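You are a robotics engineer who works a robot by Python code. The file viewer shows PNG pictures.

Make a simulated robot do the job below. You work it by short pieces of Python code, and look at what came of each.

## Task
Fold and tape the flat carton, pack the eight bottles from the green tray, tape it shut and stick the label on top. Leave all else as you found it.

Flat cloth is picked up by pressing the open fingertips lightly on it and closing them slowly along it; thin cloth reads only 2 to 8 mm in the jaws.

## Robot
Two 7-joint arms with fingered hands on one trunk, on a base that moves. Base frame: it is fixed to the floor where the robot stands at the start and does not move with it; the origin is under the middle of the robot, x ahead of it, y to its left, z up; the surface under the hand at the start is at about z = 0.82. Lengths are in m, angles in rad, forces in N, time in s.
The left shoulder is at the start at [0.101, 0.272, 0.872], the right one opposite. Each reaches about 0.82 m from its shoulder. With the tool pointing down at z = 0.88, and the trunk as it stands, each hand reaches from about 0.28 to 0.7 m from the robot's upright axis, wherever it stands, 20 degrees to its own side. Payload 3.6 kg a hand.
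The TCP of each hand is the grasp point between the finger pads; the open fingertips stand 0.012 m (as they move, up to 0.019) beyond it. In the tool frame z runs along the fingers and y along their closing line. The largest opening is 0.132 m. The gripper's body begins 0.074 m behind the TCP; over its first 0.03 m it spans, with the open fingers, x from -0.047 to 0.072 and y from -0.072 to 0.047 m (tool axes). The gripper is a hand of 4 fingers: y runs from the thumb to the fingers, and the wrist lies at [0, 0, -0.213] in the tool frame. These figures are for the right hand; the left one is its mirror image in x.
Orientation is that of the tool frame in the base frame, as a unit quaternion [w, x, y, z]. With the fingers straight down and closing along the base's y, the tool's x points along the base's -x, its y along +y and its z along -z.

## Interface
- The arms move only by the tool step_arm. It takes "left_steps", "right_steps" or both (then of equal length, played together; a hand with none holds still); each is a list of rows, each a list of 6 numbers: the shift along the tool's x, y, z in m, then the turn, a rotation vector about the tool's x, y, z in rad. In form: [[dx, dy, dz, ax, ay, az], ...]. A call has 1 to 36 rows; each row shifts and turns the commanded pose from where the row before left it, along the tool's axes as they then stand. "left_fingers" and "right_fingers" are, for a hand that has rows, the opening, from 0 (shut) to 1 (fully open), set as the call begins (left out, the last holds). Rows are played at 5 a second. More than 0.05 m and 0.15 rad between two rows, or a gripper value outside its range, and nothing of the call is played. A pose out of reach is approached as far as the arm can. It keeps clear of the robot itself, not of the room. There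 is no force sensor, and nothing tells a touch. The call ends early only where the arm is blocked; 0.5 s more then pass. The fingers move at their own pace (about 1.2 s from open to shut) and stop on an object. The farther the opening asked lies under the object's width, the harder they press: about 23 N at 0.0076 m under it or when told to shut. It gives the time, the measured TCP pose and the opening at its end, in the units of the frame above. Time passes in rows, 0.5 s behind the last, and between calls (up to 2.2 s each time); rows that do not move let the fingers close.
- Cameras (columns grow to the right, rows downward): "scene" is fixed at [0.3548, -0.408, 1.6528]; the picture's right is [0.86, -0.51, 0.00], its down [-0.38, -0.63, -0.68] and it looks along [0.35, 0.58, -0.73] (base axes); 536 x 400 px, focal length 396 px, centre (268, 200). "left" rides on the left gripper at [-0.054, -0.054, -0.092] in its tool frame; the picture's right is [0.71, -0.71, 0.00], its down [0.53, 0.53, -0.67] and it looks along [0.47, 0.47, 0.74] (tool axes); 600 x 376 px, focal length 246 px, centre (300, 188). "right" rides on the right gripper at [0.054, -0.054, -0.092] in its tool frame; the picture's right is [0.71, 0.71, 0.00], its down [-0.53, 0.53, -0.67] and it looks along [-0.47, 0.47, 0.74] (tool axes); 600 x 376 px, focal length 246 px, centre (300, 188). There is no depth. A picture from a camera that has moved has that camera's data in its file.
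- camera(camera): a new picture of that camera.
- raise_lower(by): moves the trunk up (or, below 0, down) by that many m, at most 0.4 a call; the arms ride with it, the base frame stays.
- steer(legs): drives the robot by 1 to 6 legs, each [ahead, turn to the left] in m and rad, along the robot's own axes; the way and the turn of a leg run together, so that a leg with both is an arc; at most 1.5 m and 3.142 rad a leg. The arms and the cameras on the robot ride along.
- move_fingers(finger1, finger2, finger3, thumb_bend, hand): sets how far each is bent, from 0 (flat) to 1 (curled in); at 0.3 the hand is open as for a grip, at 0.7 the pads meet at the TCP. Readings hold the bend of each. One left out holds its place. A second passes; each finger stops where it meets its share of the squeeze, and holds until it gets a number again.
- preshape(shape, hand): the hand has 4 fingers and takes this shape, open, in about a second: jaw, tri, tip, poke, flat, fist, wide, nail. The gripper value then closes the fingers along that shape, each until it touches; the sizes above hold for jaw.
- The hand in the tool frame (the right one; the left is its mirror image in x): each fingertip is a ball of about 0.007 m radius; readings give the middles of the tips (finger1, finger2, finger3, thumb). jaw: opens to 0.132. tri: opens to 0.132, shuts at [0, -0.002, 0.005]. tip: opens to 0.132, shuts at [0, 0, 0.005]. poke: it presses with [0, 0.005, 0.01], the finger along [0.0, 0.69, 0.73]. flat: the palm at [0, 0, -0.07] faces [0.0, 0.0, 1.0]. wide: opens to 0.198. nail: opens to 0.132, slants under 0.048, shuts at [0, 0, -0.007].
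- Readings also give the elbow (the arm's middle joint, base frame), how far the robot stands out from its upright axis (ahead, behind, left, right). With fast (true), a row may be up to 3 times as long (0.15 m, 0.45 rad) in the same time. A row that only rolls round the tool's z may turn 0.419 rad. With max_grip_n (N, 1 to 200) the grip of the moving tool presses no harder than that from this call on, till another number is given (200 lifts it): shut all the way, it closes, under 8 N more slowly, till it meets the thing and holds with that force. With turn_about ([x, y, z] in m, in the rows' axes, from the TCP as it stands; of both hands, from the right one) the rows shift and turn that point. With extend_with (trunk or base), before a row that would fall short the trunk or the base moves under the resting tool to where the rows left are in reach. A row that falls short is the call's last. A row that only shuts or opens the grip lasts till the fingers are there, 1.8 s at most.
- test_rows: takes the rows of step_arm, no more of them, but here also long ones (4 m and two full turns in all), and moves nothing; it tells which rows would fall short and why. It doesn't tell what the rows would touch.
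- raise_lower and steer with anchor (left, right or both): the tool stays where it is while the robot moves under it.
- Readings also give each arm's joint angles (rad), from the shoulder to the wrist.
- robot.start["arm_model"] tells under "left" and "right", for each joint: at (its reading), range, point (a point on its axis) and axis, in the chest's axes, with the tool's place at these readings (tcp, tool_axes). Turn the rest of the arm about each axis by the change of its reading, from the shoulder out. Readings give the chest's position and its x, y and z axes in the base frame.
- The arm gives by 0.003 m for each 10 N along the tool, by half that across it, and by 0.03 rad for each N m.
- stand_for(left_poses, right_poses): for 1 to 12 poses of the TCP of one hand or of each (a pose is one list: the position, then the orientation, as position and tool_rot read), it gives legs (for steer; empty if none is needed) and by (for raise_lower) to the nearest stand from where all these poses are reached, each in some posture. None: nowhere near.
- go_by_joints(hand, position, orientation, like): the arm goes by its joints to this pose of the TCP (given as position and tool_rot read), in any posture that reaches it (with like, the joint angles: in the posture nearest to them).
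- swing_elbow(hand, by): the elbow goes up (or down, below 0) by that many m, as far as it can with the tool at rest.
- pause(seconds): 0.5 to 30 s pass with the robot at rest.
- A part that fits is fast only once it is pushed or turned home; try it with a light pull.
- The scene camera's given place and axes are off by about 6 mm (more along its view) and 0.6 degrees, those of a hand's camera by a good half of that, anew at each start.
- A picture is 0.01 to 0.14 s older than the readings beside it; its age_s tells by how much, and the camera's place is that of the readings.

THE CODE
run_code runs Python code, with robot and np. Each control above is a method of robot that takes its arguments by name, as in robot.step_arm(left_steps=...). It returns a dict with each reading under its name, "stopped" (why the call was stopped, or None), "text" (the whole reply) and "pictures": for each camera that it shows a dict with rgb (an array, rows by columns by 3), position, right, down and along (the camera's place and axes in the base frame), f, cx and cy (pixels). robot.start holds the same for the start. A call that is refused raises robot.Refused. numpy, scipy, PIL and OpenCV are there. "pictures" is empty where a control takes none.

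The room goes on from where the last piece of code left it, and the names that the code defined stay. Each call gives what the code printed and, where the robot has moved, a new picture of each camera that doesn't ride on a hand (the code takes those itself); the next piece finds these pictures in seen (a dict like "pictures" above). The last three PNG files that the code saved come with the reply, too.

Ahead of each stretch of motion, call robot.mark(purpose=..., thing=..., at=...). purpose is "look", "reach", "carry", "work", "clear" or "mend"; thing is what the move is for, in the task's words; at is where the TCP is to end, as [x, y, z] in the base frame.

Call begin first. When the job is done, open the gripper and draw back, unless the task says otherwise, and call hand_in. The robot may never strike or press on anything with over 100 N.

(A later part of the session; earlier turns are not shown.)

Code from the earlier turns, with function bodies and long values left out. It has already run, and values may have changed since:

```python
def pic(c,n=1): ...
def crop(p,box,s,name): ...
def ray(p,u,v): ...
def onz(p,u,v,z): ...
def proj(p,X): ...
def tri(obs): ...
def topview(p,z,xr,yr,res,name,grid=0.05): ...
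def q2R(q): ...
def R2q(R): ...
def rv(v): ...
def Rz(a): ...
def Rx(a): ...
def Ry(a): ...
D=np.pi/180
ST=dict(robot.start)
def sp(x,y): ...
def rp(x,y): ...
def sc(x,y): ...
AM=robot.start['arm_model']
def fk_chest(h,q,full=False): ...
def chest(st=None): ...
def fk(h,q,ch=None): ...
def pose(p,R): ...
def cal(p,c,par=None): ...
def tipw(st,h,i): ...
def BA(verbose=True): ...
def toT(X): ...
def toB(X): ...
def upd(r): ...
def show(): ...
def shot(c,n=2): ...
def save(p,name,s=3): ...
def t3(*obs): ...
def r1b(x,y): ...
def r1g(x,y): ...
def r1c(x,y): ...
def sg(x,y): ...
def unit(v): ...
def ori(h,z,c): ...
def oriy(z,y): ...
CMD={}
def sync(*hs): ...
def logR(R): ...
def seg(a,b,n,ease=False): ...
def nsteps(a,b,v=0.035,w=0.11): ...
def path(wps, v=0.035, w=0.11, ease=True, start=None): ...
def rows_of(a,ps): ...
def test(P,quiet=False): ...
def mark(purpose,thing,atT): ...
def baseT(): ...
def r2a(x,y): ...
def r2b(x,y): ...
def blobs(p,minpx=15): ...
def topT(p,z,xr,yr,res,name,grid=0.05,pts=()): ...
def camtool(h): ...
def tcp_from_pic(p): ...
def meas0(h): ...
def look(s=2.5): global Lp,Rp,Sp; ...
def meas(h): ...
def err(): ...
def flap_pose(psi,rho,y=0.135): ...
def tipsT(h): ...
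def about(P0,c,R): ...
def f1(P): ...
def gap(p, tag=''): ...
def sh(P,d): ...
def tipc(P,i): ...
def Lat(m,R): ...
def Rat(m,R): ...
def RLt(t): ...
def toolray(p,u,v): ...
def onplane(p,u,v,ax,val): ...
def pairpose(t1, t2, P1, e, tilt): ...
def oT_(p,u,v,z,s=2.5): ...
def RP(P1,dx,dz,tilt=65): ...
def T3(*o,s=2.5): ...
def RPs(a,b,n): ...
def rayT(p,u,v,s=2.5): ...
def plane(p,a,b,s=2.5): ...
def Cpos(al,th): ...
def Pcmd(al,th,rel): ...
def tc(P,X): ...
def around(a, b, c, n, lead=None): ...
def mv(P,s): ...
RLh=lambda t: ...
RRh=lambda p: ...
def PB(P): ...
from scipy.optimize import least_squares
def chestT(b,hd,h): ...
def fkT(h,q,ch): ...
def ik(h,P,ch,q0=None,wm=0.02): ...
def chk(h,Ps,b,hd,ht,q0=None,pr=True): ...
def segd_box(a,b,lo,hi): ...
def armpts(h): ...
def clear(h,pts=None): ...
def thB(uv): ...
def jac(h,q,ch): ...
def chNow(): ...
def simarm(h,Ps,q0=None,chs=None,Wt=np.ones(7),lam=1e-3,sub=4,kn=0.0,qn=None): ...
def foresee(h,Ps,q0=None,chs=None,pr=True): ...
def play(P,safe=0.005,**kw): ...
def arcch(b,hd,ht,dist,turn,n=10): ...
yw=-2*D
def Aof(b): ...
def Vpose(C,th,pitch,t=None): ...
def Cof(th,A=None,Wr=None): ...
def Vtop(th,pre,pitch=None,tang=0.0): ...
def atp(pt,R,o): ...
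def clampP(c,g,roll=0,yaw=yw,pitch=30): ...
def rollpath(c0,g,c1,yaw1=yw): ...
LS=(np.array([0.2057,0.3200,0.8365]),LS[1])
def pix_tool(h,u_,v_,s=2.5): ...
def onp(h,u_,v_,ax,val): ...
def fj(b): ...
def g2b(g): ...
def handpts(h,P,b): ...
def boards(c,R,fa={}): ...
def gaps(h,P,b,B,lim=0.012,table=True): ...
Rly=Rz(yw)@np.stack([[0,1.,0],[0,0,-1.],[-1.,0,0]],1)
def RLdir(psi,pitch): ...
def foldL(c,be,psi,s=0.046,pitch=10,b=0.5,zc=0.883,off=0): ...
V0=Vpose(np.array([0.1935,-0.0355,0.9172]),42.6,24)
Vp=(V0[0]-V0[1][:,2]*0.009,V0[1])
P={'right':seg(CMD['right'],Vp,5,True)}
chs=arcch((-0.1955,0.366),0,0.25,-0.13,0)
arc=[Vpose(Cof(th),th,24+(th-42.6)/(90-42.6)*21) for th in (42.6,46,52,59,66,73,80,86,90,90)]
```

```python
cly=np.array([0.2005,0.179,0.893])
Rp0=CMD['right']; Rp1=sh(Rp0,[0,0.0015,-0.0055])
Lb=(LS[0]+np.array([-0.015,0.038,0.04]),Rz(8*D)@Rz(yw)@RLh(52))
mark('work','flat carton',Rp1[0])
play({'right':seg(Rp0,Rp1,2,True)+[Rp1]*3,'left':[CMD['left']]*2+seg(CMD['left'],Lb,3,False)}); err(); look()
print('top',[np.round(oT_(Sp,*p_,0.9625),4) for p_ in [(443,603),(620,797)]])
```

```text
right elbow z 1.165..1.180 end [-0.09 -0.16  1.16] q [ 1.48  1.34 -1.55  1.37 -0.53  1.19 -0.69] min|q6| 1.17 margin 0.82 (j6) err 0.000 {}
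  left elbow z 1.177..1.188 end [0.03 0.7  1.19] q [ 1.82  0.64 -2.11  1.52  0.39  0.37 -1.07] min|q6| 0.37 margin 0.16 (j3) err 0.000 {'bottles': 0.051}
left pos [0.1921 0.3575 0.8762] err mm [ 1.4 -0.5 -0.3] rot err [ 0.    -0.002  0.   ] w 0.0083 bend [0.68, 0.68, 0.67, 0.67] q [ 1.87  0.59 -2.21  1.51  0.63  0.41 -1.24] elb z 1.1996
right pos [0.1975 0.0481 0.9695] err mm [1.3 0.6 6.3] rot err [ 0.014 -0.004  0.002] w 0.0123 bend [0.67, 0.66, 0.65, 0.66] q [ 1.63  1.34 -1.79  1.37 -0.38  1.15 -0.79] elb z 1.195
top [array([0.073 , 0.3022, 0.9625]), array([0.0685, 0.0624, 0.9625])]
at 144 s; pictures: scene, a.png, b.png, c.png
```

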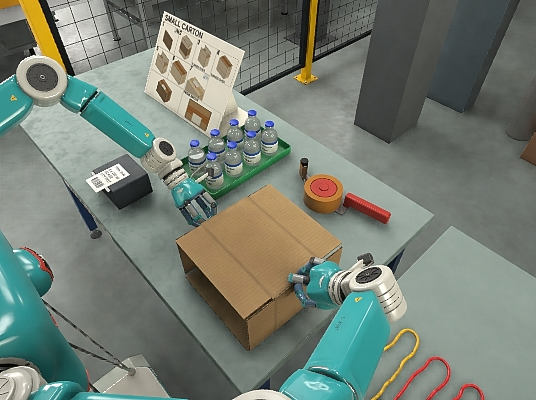

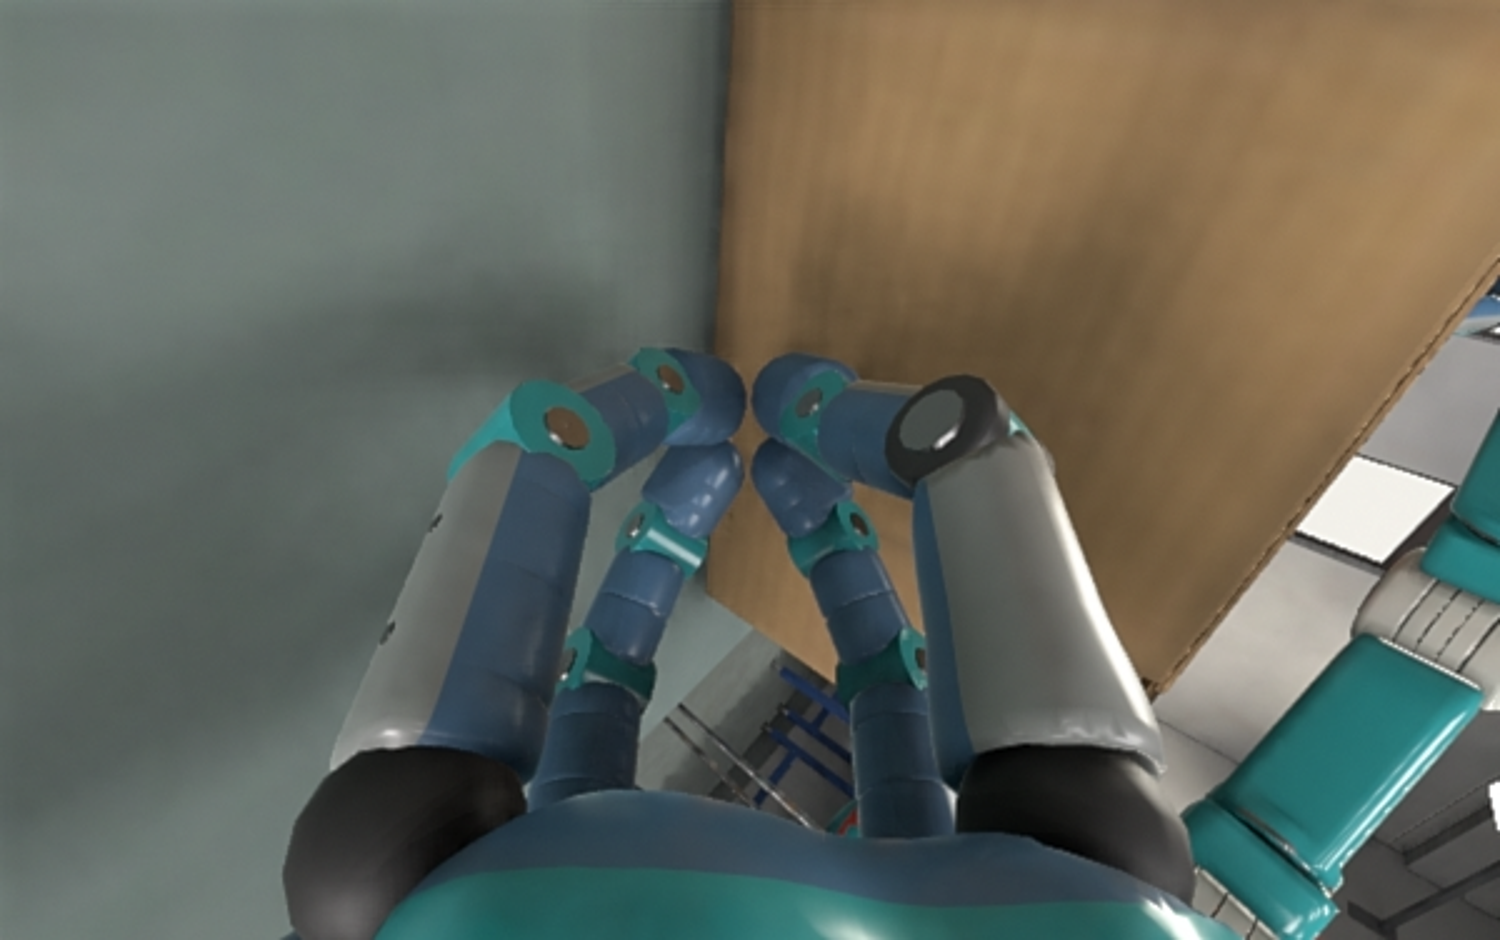

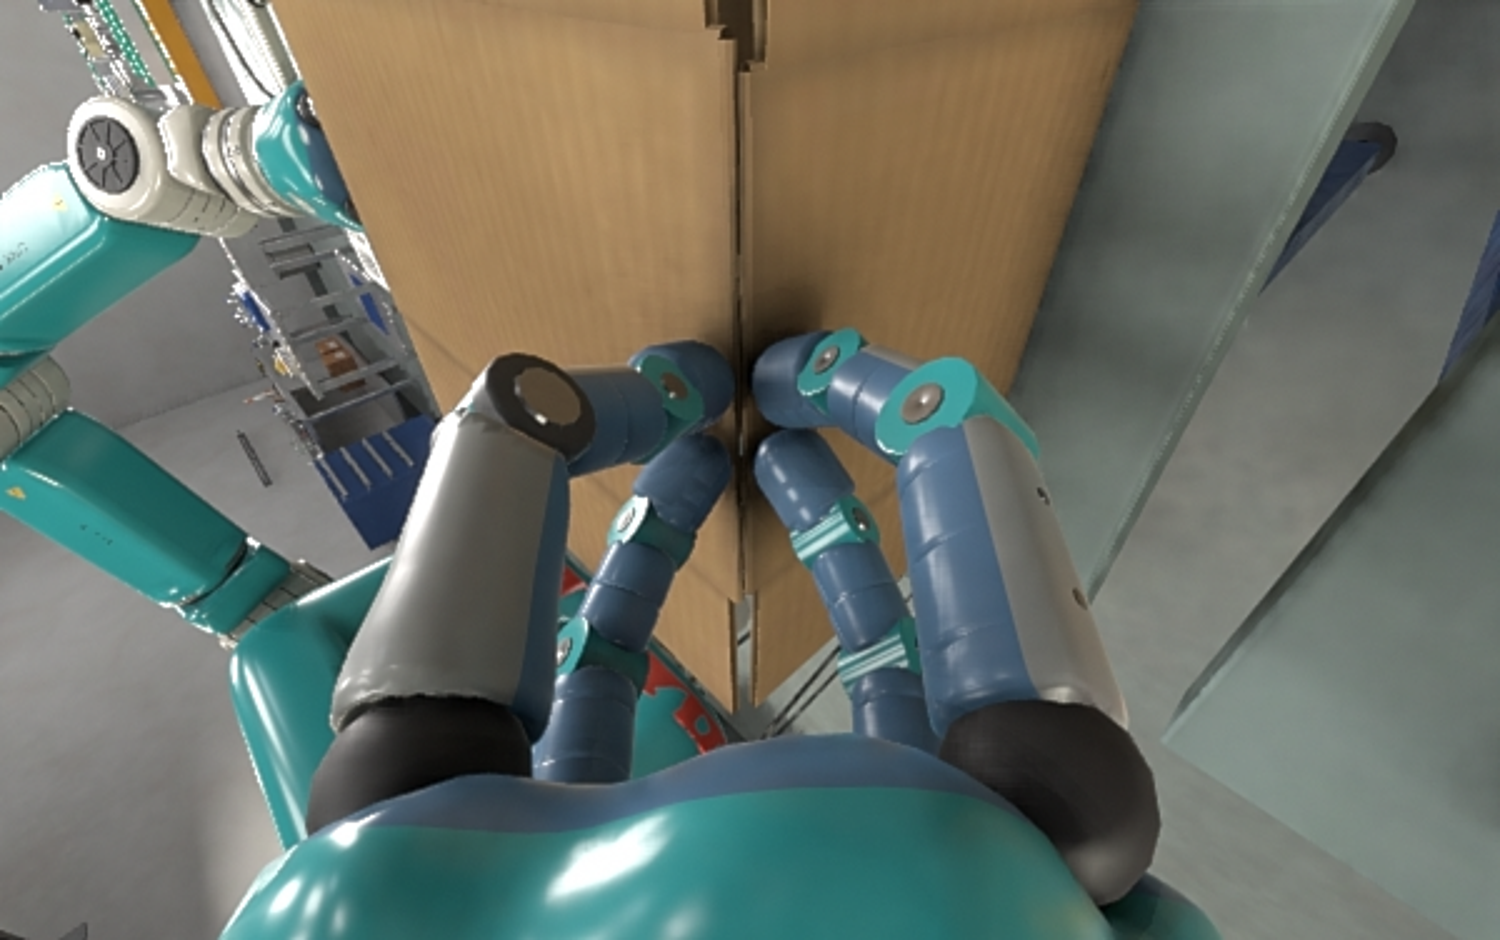

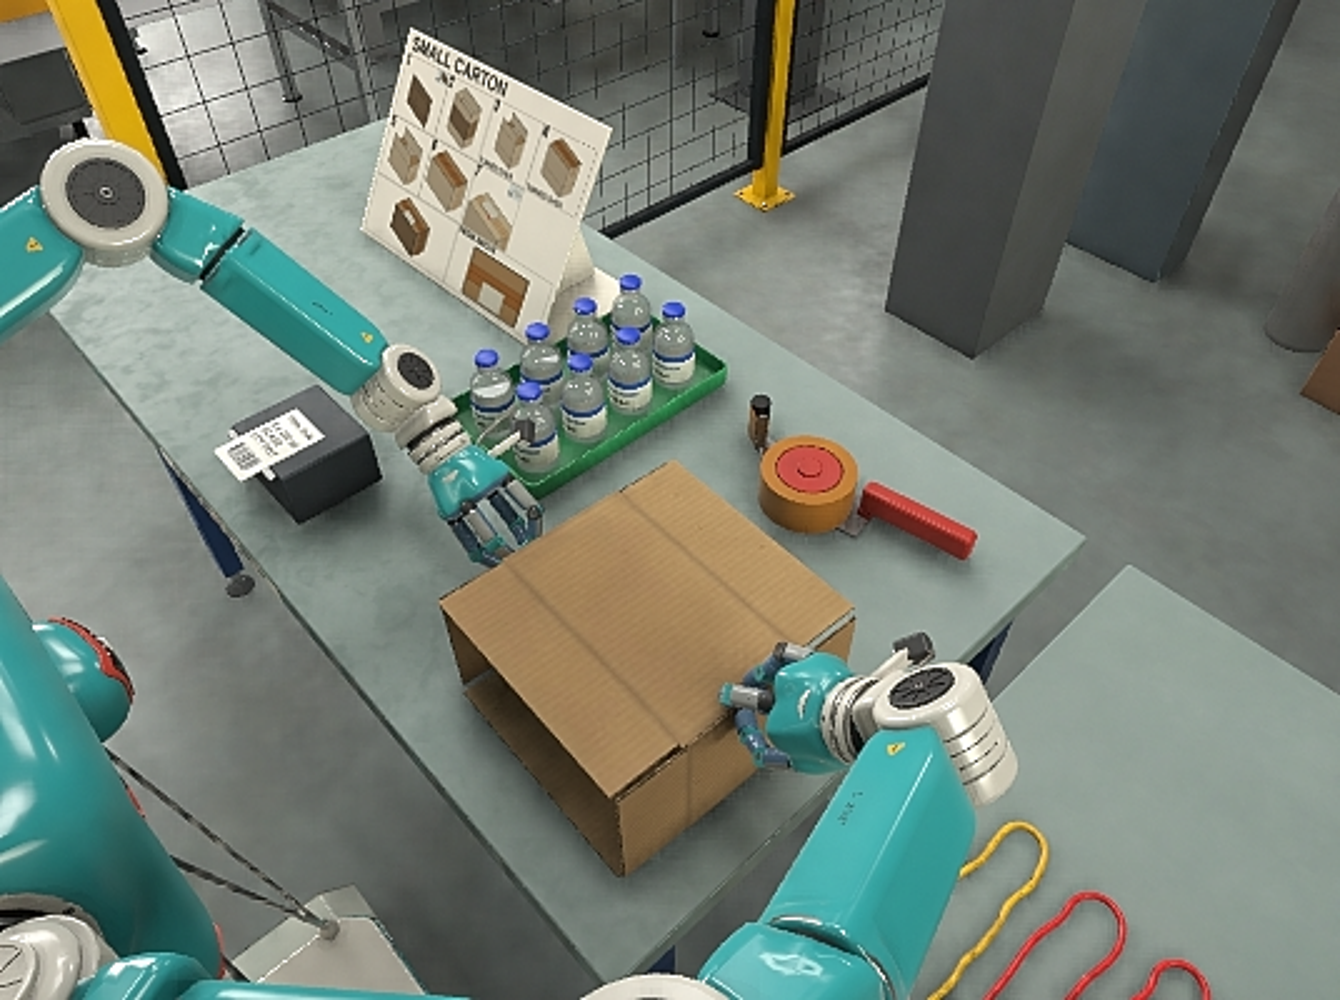

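```python
bL=0.44
keyL=[(Lb[0]*0+np.array([0.135,0.366,0.895]),RLdir(-68,26))]+[foldL(cly,be,psi,pitch=pt,b=bL,zc=zc,off=of,s=s_) for be,psi,pt,zc,of,s_ in [(0,-55,18,0.888,0.004,0.046),(20,-49,14,0.885,0,0.047),(45,-40,11,0.883,0,0.049),(65,-32,10,0.882,0,0.05),(80,-26,10,0.882,0,0.05)]]
P=path({'left':keyL},v=0.03,w=0.12,ease=False)
for p_ in P['left']: print(np.round(p_[0],3),{k:v for k,v in gaps('left',p_,bL,boards(cly,Rly,{'bX+':80})).items() if k!='bX+'})
foresee('left',P['left']); test(P)
```

```text
[0.172 0.361 0.883] {}
[0.154 0.363 0.889] {}
[0.135 0.366 0.895] {}
[0.129 0.361 0.893] {}
[0.122 0.357 0.89 ] {}
[0.116 0.352 0.888] {}
[0.114 0.342 0.887] {}
[0.112 0.331 0.885] {}
[0.113 0.322 0.884] {}
[0.113 0.312 0.883] {}
[0.117 0.305 0.883] {}
[0.12  0.299 0.882] {'wX+': (10, 'th.tip'), 'bY+': (12, 'f2.m')}
[0.128 0.293 0.882] {'wX+': (7, 'th.tip'), 'bY+': (12, 'f2.m')}
  left elbow z 0.868..1.178 end [-0.08  0.67  0.87] q [ 0.73  0.24 -1.21  1.93 -0.53 -1.19 -1.13] min|q6| 0.04 margin 0.39 (j4) err 0.000 {'stand': 0.007, 'table': 0.032}
13 rows; every row is in reach
left fingertips at the last pose, as now bent (base frame): [[0.525, 0.147, 0.874], [0.521, 0.133, 0.873], [0.525, 0.132, 0.889], [0.528, 0.147, 0.889]]
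at 144 s; pictures: scene
```

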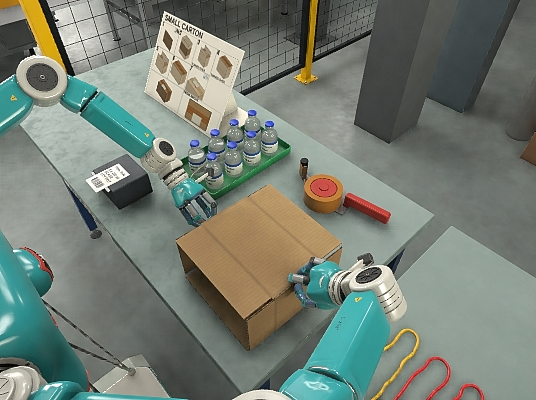

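```python
def fs(h,Ps,kn=0.0,q0=None,chs=None,step=1):
    o=simarm(h,Ps,q0,chs,kn=kn)
    for i,(q,pts,e) in enumerate(o):
        if i%step==0 or i==len(o)-1: print(i,np.round(Ps[i][0],3),'q',np.round(q,2),'elb',np.round(pts[3],2),'wr',np.round(pts[6],2),{k:float(v) for k,v in clear(h,pts).items() if v<0.07},'%.3f'%e if e>0.001 else '')
    return o
o=fs('left',P['left'],0.0); print(); o=fs('left',P['left'],0.01)
```

```text
0 [0.172 0.361 0.883] q [ 1.76  0.72 -2.03  1.69  0.68  0.19 -1.38] elb [0.02 0.73 1.18] wr [0.15 0.49 0.97] {} 
1 [0.154 0.363 0.889] q [ 1.54  0.84 -1.76  1.85  0.66 -0.05 -1.49] elb [0.01 0.78 1.13] wr [0.11 0.49 0.97] {} 
2 [0.135 0.366 0.895] q [ 1.28  0.89 -1.49  1.99  0.53 -0.26 -1.48] elb [-0.01  0.81  1.07] wr [0.08 0.5  0.96] {'stand': 0.052} 
3 [0.129 0.361 0.893] q [ 1.12  0.85 -1.34  2.05  0.39 -0.4  -1.45] elb [-0.03  0.81  1.03] wr [0.06 0.49 0.96] {'stand': 0.035} 
4 [0.122 0.357 0.89 ] q [ 0.98  0.8  -1.24  2.09  0.25 -0.52 -1.41] elb [-0.04  0.81  0.99] wr [0.05 0.48 0.95] {'stand': 0.018} 
5 [0.116 0.352 0.888] q [ 0.87  0.73 -1.17  2.12  0.11 -0.62 -1.37] elb [-0.06  0.8   0.95] wr [0.03 0.47 0.94] {'stand': 0.007, 'table': 0.067} 
6 [0.114 0.342 0.887] q [ 0.8   0.66 -1.14  2.12  0.   -0.69 -1.36] elb [-0.06  0.79  0.93] wr [0.02 0.46 0.93] {'stand': 0.005, 'table': 0.06} 
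7 [0.112 0.331 0.885] q [ 0.74  0.58 -1.12  2.11 -0.1  -0.74 -1.35] elb [-0.07  0.77  0.91] wr [0.01 0.45 0.92] {'stand': 0.01, 'table': 0.049} 
8 [0.113 0.322 0.884] q [ 0.69  0.49 -1.11  2.09 -0.21 -0.82 -1.34] elb [-0.08  0.75  0.88] wr [0.   0.43 0.92] {'stand': 0.021, 'table': 0.04} 
9 [0.113 0.312 0.883] q [ 0.64  0.4  -1.1   2.06 -0.33 -0.89 -1.32] elb [-0.1   0.73  0.87] wr [-0.01  0.41  0.91] {'stand': 0.035, 'table': 0.035} 
10 [0.117 0.305 0.883] q [ 0.62  0.34 -1.1   2.03 -0.4  -0.96 -1.32] elb [-0.1   0.71  0.86] wr [-0.01  0.4   0.91] {'stand': 0.045, 'table': 0.033} 
11 [0.12  0.299 0.882] q [ 0.61  0.27 -1.1   1.99 -0.48 -1.02 -1.31] elb [-0.11  0.69  0.85] wr [-0.01  0.38  0.91] {'stand': 0.055, 'table': 0.032} 
12 [0.128 0.293 0.882] q [ 0.6   0.18 -1.1   1.93 -0.57 -1.11 -1.29] elb [-0.11  0.66  0.84] wr [-0.01  0.36  0.91] {'stand': 0.066, 'table': 0.031} 

0 [0.172 0.361 0.883] q [ 1.75  0.73 -2.01  1.69  0.62  0.18 -1.33] elb [0.02 0.73 1.18] wr [0.15 0.49 0.97] {} 
1 [0.154 0.363 0.889] q [ 1.55  0.84 -1.77  1.85  0.55 -0.04 -1.37] elb [0.01 0.78 1.13] wr [0.11 0.49 0.97] {} 
2 [0.135 0.366 0.895] q [ 1.32  0.89 -1.54  1.99  0.42 -0.25 -1.35] elb [-0.01  0.81  1.08] wr [0.08 0.5  0.96] {'stand': 0.054} 
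3 [0.129 0.361 0.893] q [ 1.18  0.86 -1.41  2.05  0.29 -0.38 -1.3 ] elb [-0.02  0.81  1.04] wr [0.06 0.49 0.96] {'stand': 0.039} 
4 [0.122 0.357 0.89 ] q [ 1.05  0.82 -1.32  2.09  0.15 -0.51 -1.26] elb [-0.03  0.81  1.01] wr [0.05 0.48 0.95] {'stand': 0.024} 
5 [0.116 0.352 0.888] q [ 0.95  0.76 -1.26  2.13  0.02 -0.61 -1.22] elb [-0.04  0.8   0.97] wr [0.03 0.47 0.94] {'stand': 0.012, 'table': 0.067} 
6 [0.114 0.342 0.887] q [ 0.89  0.69 -1.24  2.12 -0.08 -0.69 -1.2 ] elb [-0.05  0.79  0.95] wr [0.02 0.46 0.93] {'stand': 0.007, 'table': 0.06} 
7 [0.112 0.331 0.885] q [ 0.84  0.62 -1.23  2.11 -0.17 -0.76 -1.18] elb [-0.05  0.78  0.93] wr [0.01 0.45 0.92] {'stand': 0.007, 'table': 0.053} 
8 [0.113 0.322 0.884] q [ 0.8   0.54 -1.22  2.09 -0.27 -0.86 -1.17] elb [-0.06  0.75  0.91] wr [0.   0.43 0.92] {'stand': 0.011, 'table': 0.047} 
9 [0.113 0.312 0.883] q [ 0.76  0.46 -1.22  2.06 -0.36 -0.94 -1.15] elb [-0.07  0.73  0.89] wr [-0.01  0.41  0.91] {'stand': 0.02, 'table': 0.04} 
10 [0.117 0.305 0.883] q [ 0.75  0.39 -1.22  2.03 -0.42 -1.02 -1.15] elb [-0.07  0.71  0.88] wr [-0.01  0.4   0.91] {'stand': 0.026, 'table': 0.037} 
11 [0.12  0.299 0.882] q [ 0.74  0.33 -1.22  1.99 -0.48 -1.09 -1.14] elb [-0.07  0.7   0.88] wr [-0.01  0.38  0.91] {'stand': 0.032, 'table': 0.034} 
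12 [0.128 0.293 0.882] q [ 0.73  0.24 -1.21  1.93 -0.53 -1.19 -1.13] elb [-0.08  0.67  0.87] wr [-0.01  0.36  0.91] {'stand': 0.04, 'table': 0.032}
at 144 s; pictures: none, as the robot has not moved
```

```python
keyL=[(np.array([0.13,0.366,0.888]),RLdir(-58,36))]+[foldL(cly,be,psi,pitch=pt,b=bL,zc=zc,off=of,s=s_) for be,psi,pt,zc,of,s_ in [(0,-42,28,0.880,0.004,0.044),(20,-36,21,0.880,0,0.046),(45,-31,15,0.880,0,0.049),(65,-27,12,0.880,0,0.05),(80,-23,11,0.880,0,0.05)]]
P=path({'left':keyL},v=0.03,w=0.12,ease=False)
for p_ in P['left']: print(np.round(p_[0],3),{k:v for k,v in gaps('left',p_,bL,boards(cly,Rly,{'bX+':80})).items() if k!='bX+'})
for p_,be in zip(keyL,(0,0,20,45,65,80)): print(gaps('left',p_,bL,boards(cly,Rly,{'bX+':be})))
o=fs('left',P['left'],0.0)
```

```text
[0.176 0.36  0.879] {}
[0.16  0.362 0.882] {}
[0.145 0.364 0.885] {}
[0.13  0.366 0.888] {}
[0.122 0.364 0.885] {}
[0.114 0.361 0.883] {}
[0.106 0.359 0.88 ] {}
[0.104 0.348 0.88 ] {}
[0.102 0.337 0.88 ] {}
[0.104 0.326 0.88 ] {'bY+': (12, 'f2.tip')}
[0.106 0.315 0.88 ] {'bY+': (12, 'f2.tip')}
[0.116 0.3   0.88 ] {'bY+': (11, 'f2.m')}
[0.125 0.294 0.88 ] {'wX+': (8, 'th.tip'), 'bY+': (10, 'f2.m')}
{}
{'bX+': (4, 'f3.tip')}
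{'bX+': (0, 'f3.tip')}
{'bX+': (0, 'f3.tip'), 'bY+': (12, 'f2.tip')}
{'bX+': (0, 'f3.tip'), 'bY+': (11, 'f2.m')}
{'wX+': (8, 'th.tip'), 'bX+': (0, 'f3.tip'), 'bY+': (10, 'f2.m')}
0 [0.176 0.36  0.879] q [ 1.82  0.68 -2.1   1.68  0.69  0.18 -1.31] elb [0.02 0.71 1.2 ] wr [0.15 0.48 0.98] {} 
1 [0.16  0.362 0.882] q [ 1.71  0.77 -1.91  1.83  0.69 -0.08 -1.35] elb [0.02 0.75 1.17] wr [0.12 0.48 0.98] {} 
2 [0.145 0.364 0.885] q [ 1.56  0.83 -1.72  1.96  0.61 -0.34 -1.31] elb [0.01 0.77 1.14] wr [0.09 0.48 0.98] {} 
3 [0.13  0.366 0.888] q [ 1.45  0.84 -1.6   2.08  0.5  -0.56 -1.2 ] elb [0.01 0.78 1.11] wr [0.06 0.47 0.98] {} 
4 [0.122 0.364 0.885] q [ 1.34  0.81 -1.52  2.14  0.35 -0.73 -1.1 ] elb [0.   0.78 1.08] wr [0.04 0.47 0.97] {'stand': 0.068} 
5 [0.114 0.361 0.883] q [ 1.25  0.76 -1.48  2.19  0.21 -0.9  -1.02] elb [0.   0.78 1.05] wr [0.02 0.46 0.96] {'stand': 0.055} 
6 [0.106 0.359 0.88 ] q [ 1.18  0.7  -1.46  2.22  0.09 -1.05 -0.95] elb [-0.    0.77  1.02] wr [0.   0.45 0.95] {'stand': 0.045} 
7 [0.104 0.348 0.88 ] q [ 1.13  0.63 -1.45  2.21 -0.03 -1.14 -0.92] elb [-0.    0.75  1.  ] wr [-0.01  0.44  0.95] {'stand': 0.036} 
8 [0.102 0.337 0.88 ] q [ 1.09  0.56 -1.46  2.19 -0.14 -1.22 -0.89] elb [-0.01  0.74  0.98] wr [-0.02  0.42  0.94] {'stand': 0.027, 'table': 0.068} 
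9 [0.104 0.326 0.88 ] q [ 1.07  0.5  -1.46  2.14 -0.23 -1.28 -0.87] elb [-0.01  0.72  0.97] wr [-0.02  0.41  0.93] {'stand': 0.02, 'table': 0.061} 
10 [0.106 0.315 0.88 ] q [ 1.04  0.43 -1.47  2.09 -0.32 -1.32 -0.85] elb [-0.01  0.7   0.95] wr [-0.02  0.39  0.92] {'stand': 0.015, 'table': 0.054} 
11 [0.116 0.3   0.88 ] q [ 1.03  0.35 -1.47  2.   -0.39 -1.38 -0.83] elb [-0.02  0.68  0.94] wr [-0.02  0.37  0.91] {'stand': 0.009, 'table': 0.045} 
12 [0.125 0.294 0.88 ] q [ 1.03  0.28 -1.46  1.93 -0.41 -1.43 -0.82] elb [-0.02  0.66  0.94] wr [-0.02  0.35  0.91] {'stand': 0.007, 'table': 0.042}
at 144 s; pictures: none, as the robot has not moved
```

```python
def ik_el(h,P,elz=None,q0=None,ch=None,elx=None,ely=None):
    ch=chNow() if ch is None else ch; rg=np.array(AM[h]['range']); q0=np.array(ST[h+'_joint angles'] if q0 is None else q0); mid=rg.mean(1); hw=(rg[:,1]-rg[:,0])/2
    def f(q):
        p,R,pts=fkT(h,q,ch); e=[0.3*(pts[3][i]-v) for i,v in ((2,elz),(0,elx),(1,ely)) if v is not None]
        return np.concatenate([(p-P[0])*10,logR(R@P[1].T)*2,0.001*(q-q0),0.01*((q-mid)/hw)**8,e])
    s=least_squares(f,np.clip(q0,rg[:,0]+0.02,rg[:,1]-0.02),bounds=(rg[:,0]+0.01,rg[:,1]-0.01),max_nfev=100)
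    p,R,pts=fkT(h,s.x,ch); return s.x,np.linalg.norm(p-P[0]),np.min(hw-abs(s.x-mid)),pts
def jpath(h,q1,b,B,n=8,q0=None,ch=None):
    ch=chNow() if ch is None else ch; q0=np.array(ST[h+'_joint angles'] if q0 is None else q0)
    for t in np.linspace(0,1,n+1):
        p,R,pts=fkT(h,q0+(q1-q0)*t,ch); print(np.round(p,3),'elb',np.round(pts[3],2),gaps(h,(p,R),b,B,0.02),{k:float(v) for k,v in clear(h,pts).items() if v<0.05})
K0=foldL(cly,0,-42,pitch=24,b=bL,zc=0.883,off=0.012,s=0.044)
q1,e,m,pts=ik_el('left',K0,1.17); print(np.round(q1,2),e,m,np.round(pts[3],3)); jpath('left',q1,0.68,boards(cly,Rly))
keyL=[foldL(cly,be,psi,pitch=pt,b=bL,zc=zc,off=of,s=s_) for be,psi,pt,zc,of,s_ in [(0,-41,22,0.883,0.003,0.045),(20,-36,18,0.882,0,0.046),(45,-31,14,0.881,0,0.049),(65,-27,12,0.881,0,0.05),(80,-23,11,0.881,0,0.05),(100,-17,10,0.881,0,0.05),(135,-8,10,0.881,0,0.05)]]
Pq=path({'left':keyL},v=0.03,w=0.12,ease=False,start={'left':K0}); o=fs('left',Pq['left'],0.0,q1,step=2)
```

```text
[ 1.76  0.6  -2.09  2.23 -0.18 -1.1  -0.15] 8.272775212153857e-07 0.28824390350873363 [0.031 0.694 1.169]
[0.192 0.358 0.879] elb [0.03 0.68 1.2 ] {} {}
[0.18  0.366 0.849] elb [0.03 0.69 1.2 ] {'table': (13, 'f1.tip')} {}
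[0.169 0.373 0.829] elb [0.03 0.69 1.19] {'table': (-8, 'f2.tip')} {}
[0.16  0.378 0.817] elb [0.03 0.69 1.19] {'table': (-20, 'f2.tip')} {}
[0.152 0.38  0.814] elb [0.03 0.69 1.19] {'table': (-23, 'f2.tip')} {}
[0.143 0.379 0.82 ] elb [0.03 0.69 1.18] {'table': (-18, 'f2.tip')} {}
[0.133 0.375 0.833] elb [0.03 0.69 1.18] {'table': (-4, 'f2.tip')} {}
[0.122 0.37  0.855] elb [0.03 0.69 1.17] {'table': (16, 'f2.m')} {}
[0.108 0.365 0.883] elb [0.03 0.69 1.17] {} {}
0 [0.107 0.356 0.883] q [ 1.73  0.56 -2.07  2.21 -0.19 -1.16 -0.15] elb [0.03 0.68 1.16] wr [-0.    0.45  0.94] {} 
2 [0.106 0.314 0.881] q [ 1.64  0.33 -1.98  2.08 -0.13 -1.49 -0.17] elb [0.04 0.62 1.11] wr [-0.03  0.39  0.92] {'table': 0.052} 
4 [0.125 0.294 0.881] q [ 1.6   0.21 -1.92  1.92 -0.06 -1.59 -0.18] elb [0.03 0.59 1.09] wr [-0.02  0.35  0.91] {'table': 0.043} 
6 [0.151 0.294 0.881] q [ 1.57  0.13 -1.86  1.77  0.03 -1.68 -0.21] elb [0.03 0.57 1.07] wr [-0.    0.33  0.91] {'table': 0.038} 
7 [0.163 0.297 0.881] q [ 1.55  0.11 -1.84  1.7   0.07 -1.7  -0.22] elb [0.02 0.56 1.07] wr [0.01 0.32 0.91] {'table': 0.038}
at 144 s; pictures: none, as the robot has not moved
```

```python
K0=foldL(cly,0,-43,pitch=27,b=bL,zc=0.881,off=0.006,s=0.044)
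P=path({'left':[(np.array([0.13,0.368,0.888]),RLdir(-58,36)),K0]},v=0.03,w=0.13,ease=False)
mark('reach','flat carton',K0[0])
play(P,left_fingers=0.65); err()
ez=toT(ST['left_elbow'])[2]
if ez<1.12: upd(robot.swing_elbow(hand='left',by=round(1.17-ez,3)))
show(); err(); look()
```

```text
left elbow z 1.035..1.193 end [-0.    0.77  1.04] q [ 1.22  0.72 -1.51  2.22  0.05 -1.01 -0.89] min|q6| 0.07 margin 0.29 (j4) err 0.000 {'stand': 0.047}
left pos [0.1074 0.3594 0.8816] err mm [ 0.1 -0.9  0.6] rot err [-0.005  0.001 -0.001] w 0.0849 bend [0.44, 0.44, 0.44, 0.44] q [ 1.16  0.72 -1.43  2.23  0.08 -1.02 -0.98] elb z 1.015
right pos [0.197  0.0483 0.9698] err mm [0.8 0.8 6.7] rot err [ 0.014 -0.004  0.001] w 0.0122 bend [0.66, 0.66, 0.66, 0.66] q [ 1.65  1.34 -1.81  1.37 -0.37  1.16 -0.8 ] elb z 1.1924
left T [0.1079 0.3612 0.8809] z [ 0.6498 -0.6119 -0.4509] x [-0.2501 -0.7323  0.6334] q [ 1.75  0.63 -2.03  2.22 -0.1  -1.02 -0.24] w 0.0849 elbow [0.0301 0.7043 1.165 ]
right T [0.1972 0.0483 0.9695] z [ 0.0254  0.716  -0.6976] x [ 0.6913 -0.5167 -0.5051] q [ 1.64  1.34 -1.78  1.37 -0.38  1.16 -0.78] w 0.0122 elbow [-0.086  -0.1525  1.1887]
stopped None t 147.6 base [-0.3243  0.3671  0.    ] 0.31752213872112217 chest [-0.3139  0.3655  1.0976] [ 0.978  0.202 -0.049] [0.624, 0.25, 0.409, 0.591] [-0.375, 0.301]
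left pos [0.1079 0.3612 0.8809] err mm [ 0.5  0.8 -0.1] rot err [-0.005 -0.    -0.003] w 0.0849 bend [0.44, 0.44, 0.44, 0.44] q [ 1.75  0.63 -2.03  2.22 -0.1  -1.02 -0.24] elb z 1.165
right pos [0.1972 0.0483 0.9695] err mm [1.  0.8 6.3] rot err [ 0.013 -0.003  0.002] w 0.0122 bend [0.67, 0.66, 0.66, 0.66] q [ 1.64  1.34 -1.78  1.37 -0.38  1.16 -0.78] elb z 1.1887
at 148 s; pictures: scene, a.png, b.png, c.png
```

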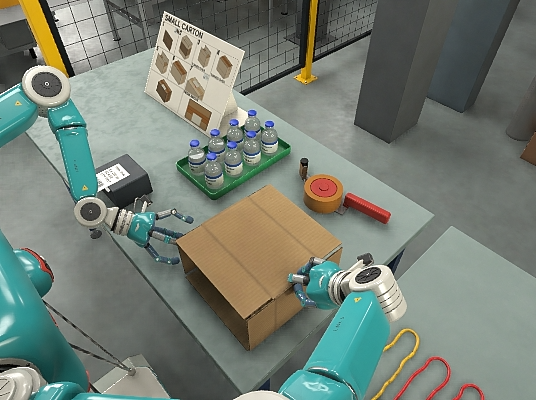

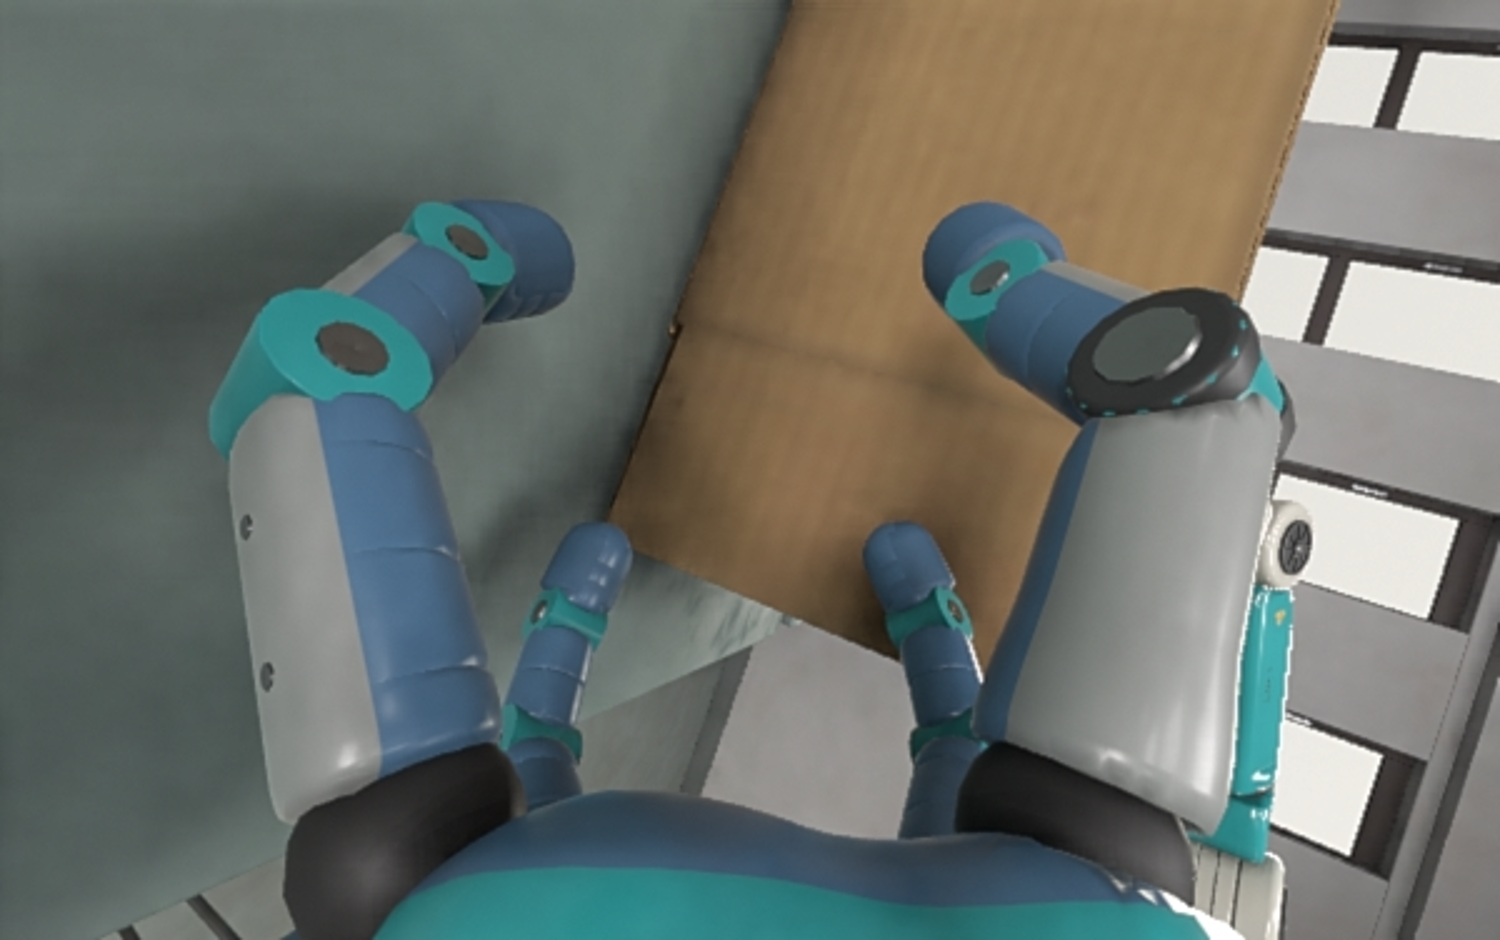

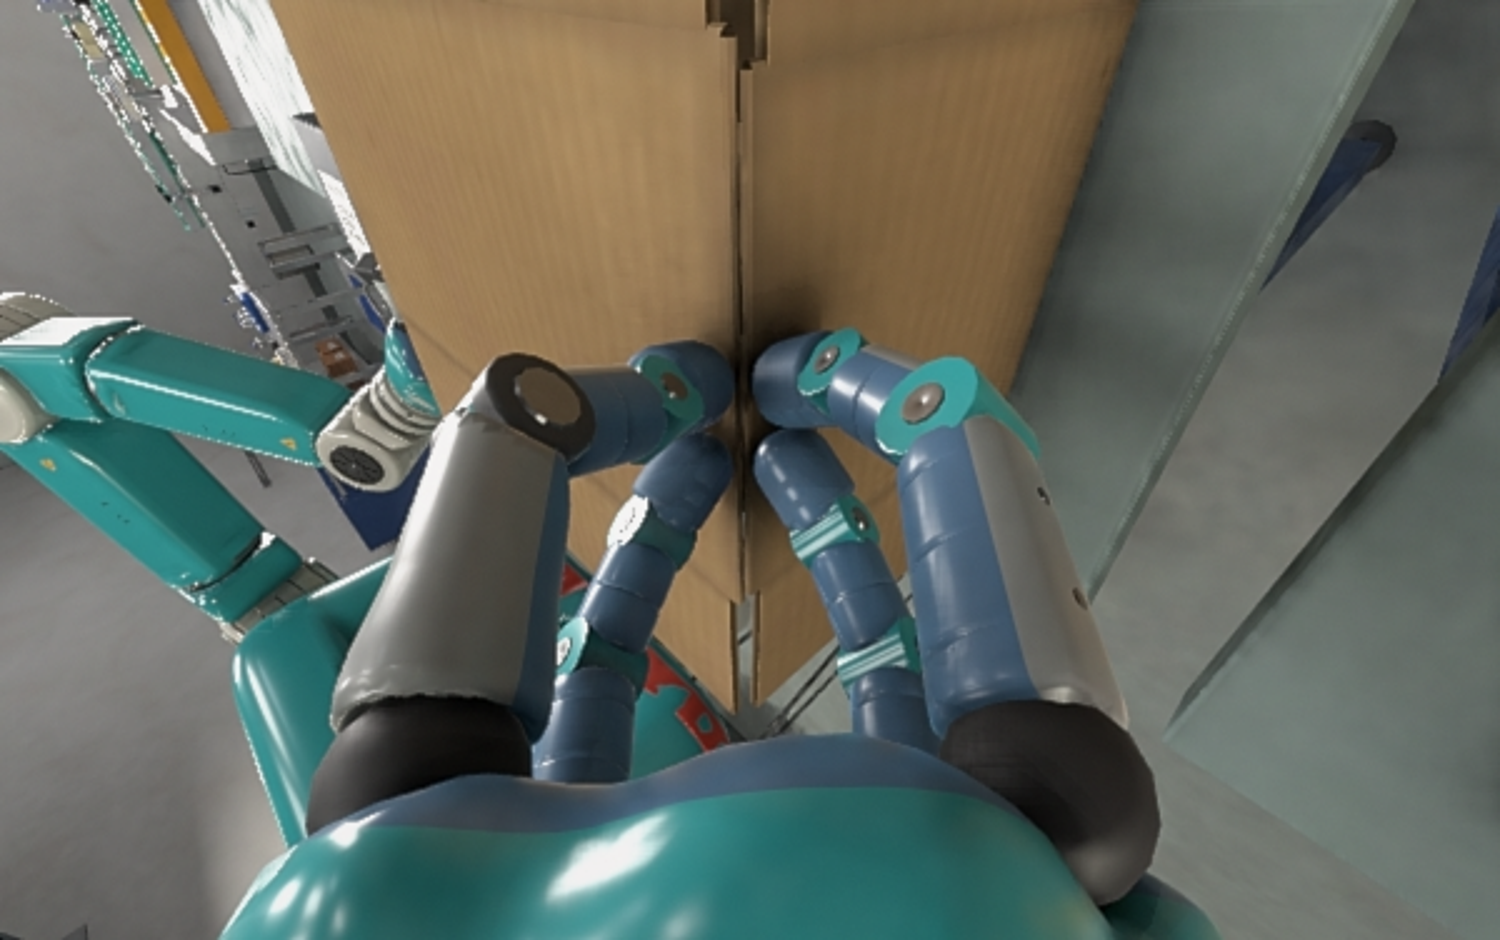

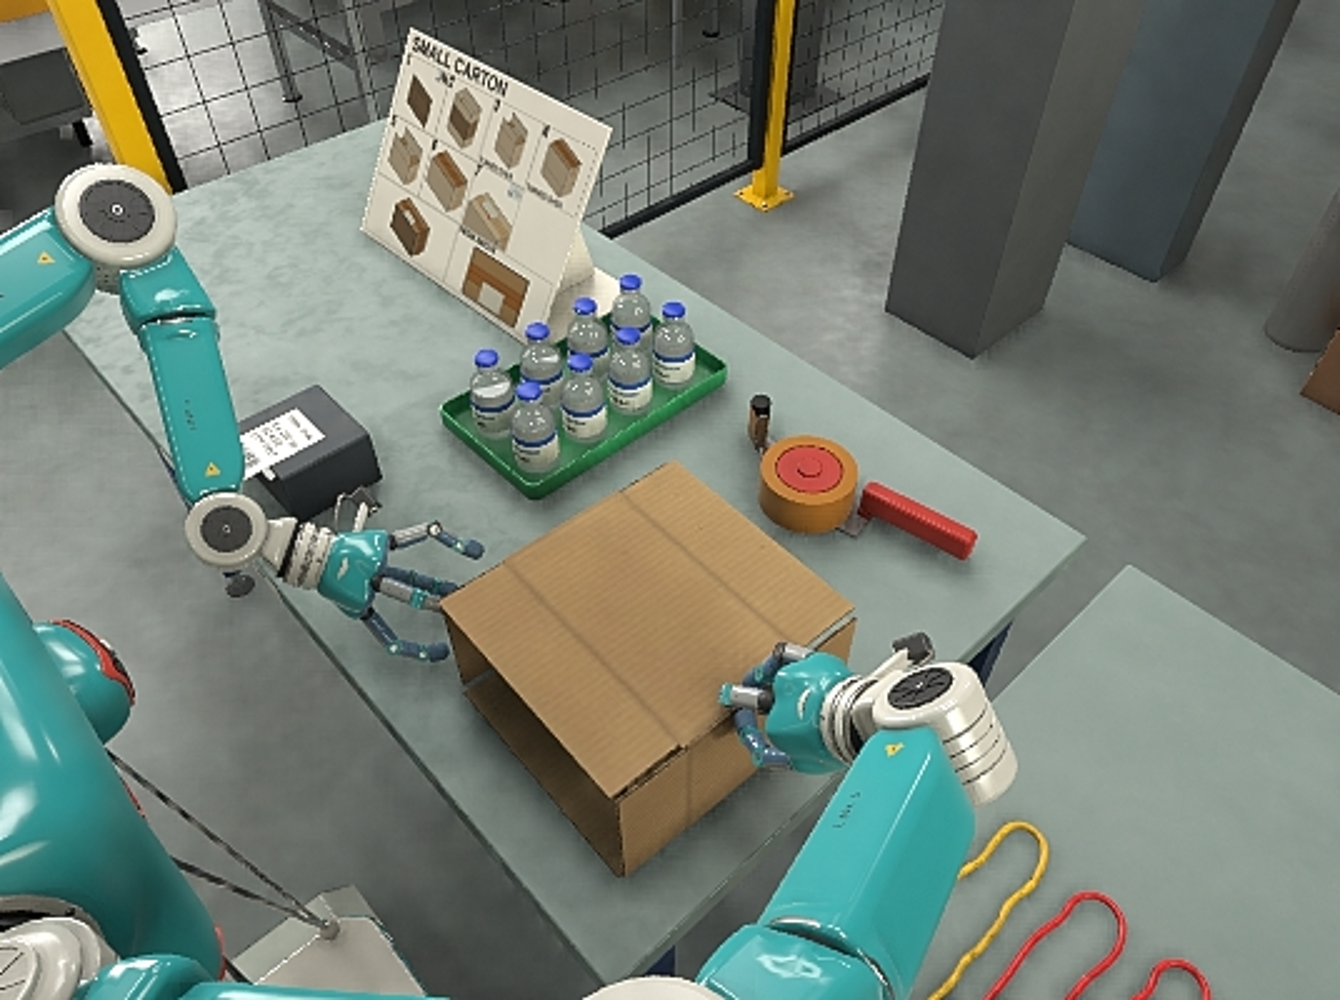

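```python
keyL=[foldL(cly,be,psi,pitch=pt,b=bL,zc=zc,off=of,s=s_) for be,psi,pt,zc,of,s_ in [(20,-37,20,0.881,0,0.046),(45,-31,15,0.881,0,0.049),(65,-27,12,0.881,0,0.05),(80,-23,11,0.881,0,0.05)]]
P=path({'left':keyL},v=0.018,w=0.1,ease=False)
mark('work','short flap of the carton',keyL[-1][0])
play(P); err(); look()
```

```text
left elbow z 1.037..1.141 end [0.03 0.62 1.04] q [ 1.42  0.27 -1.77  1.93 -0.19 -1.56 -0.41] min|q6| 1.16 margin 0.31 (j4) err 0.000 {'table': 0.043}
left pos [0.1243 0.2939 0.8802] err mm [-1.   0.1 -0.8] rot err [-0.001 -0.002  0.003] w 0.0867 bend [0.44, 0.44, 0.41, 0.44] q [ 1.57  0.22 -1.89  1.94 -0.08 -1.6  -0.23] elb z 1.0757
right pos [0.1981 0.0473 0.9704] err mm [ 1.9 -0.2  7.3] rot err [ 0.012 -0.004 -0.006] w 0.0121 bend [0.66, 0.66, 0.66, 0.66] q [ 1.64  1.34 -1.78  1.37 -0.39  1.16 -0.78] elb z 1.19
at 149 s; pictures: scene, a.png, b.png, c.png
```

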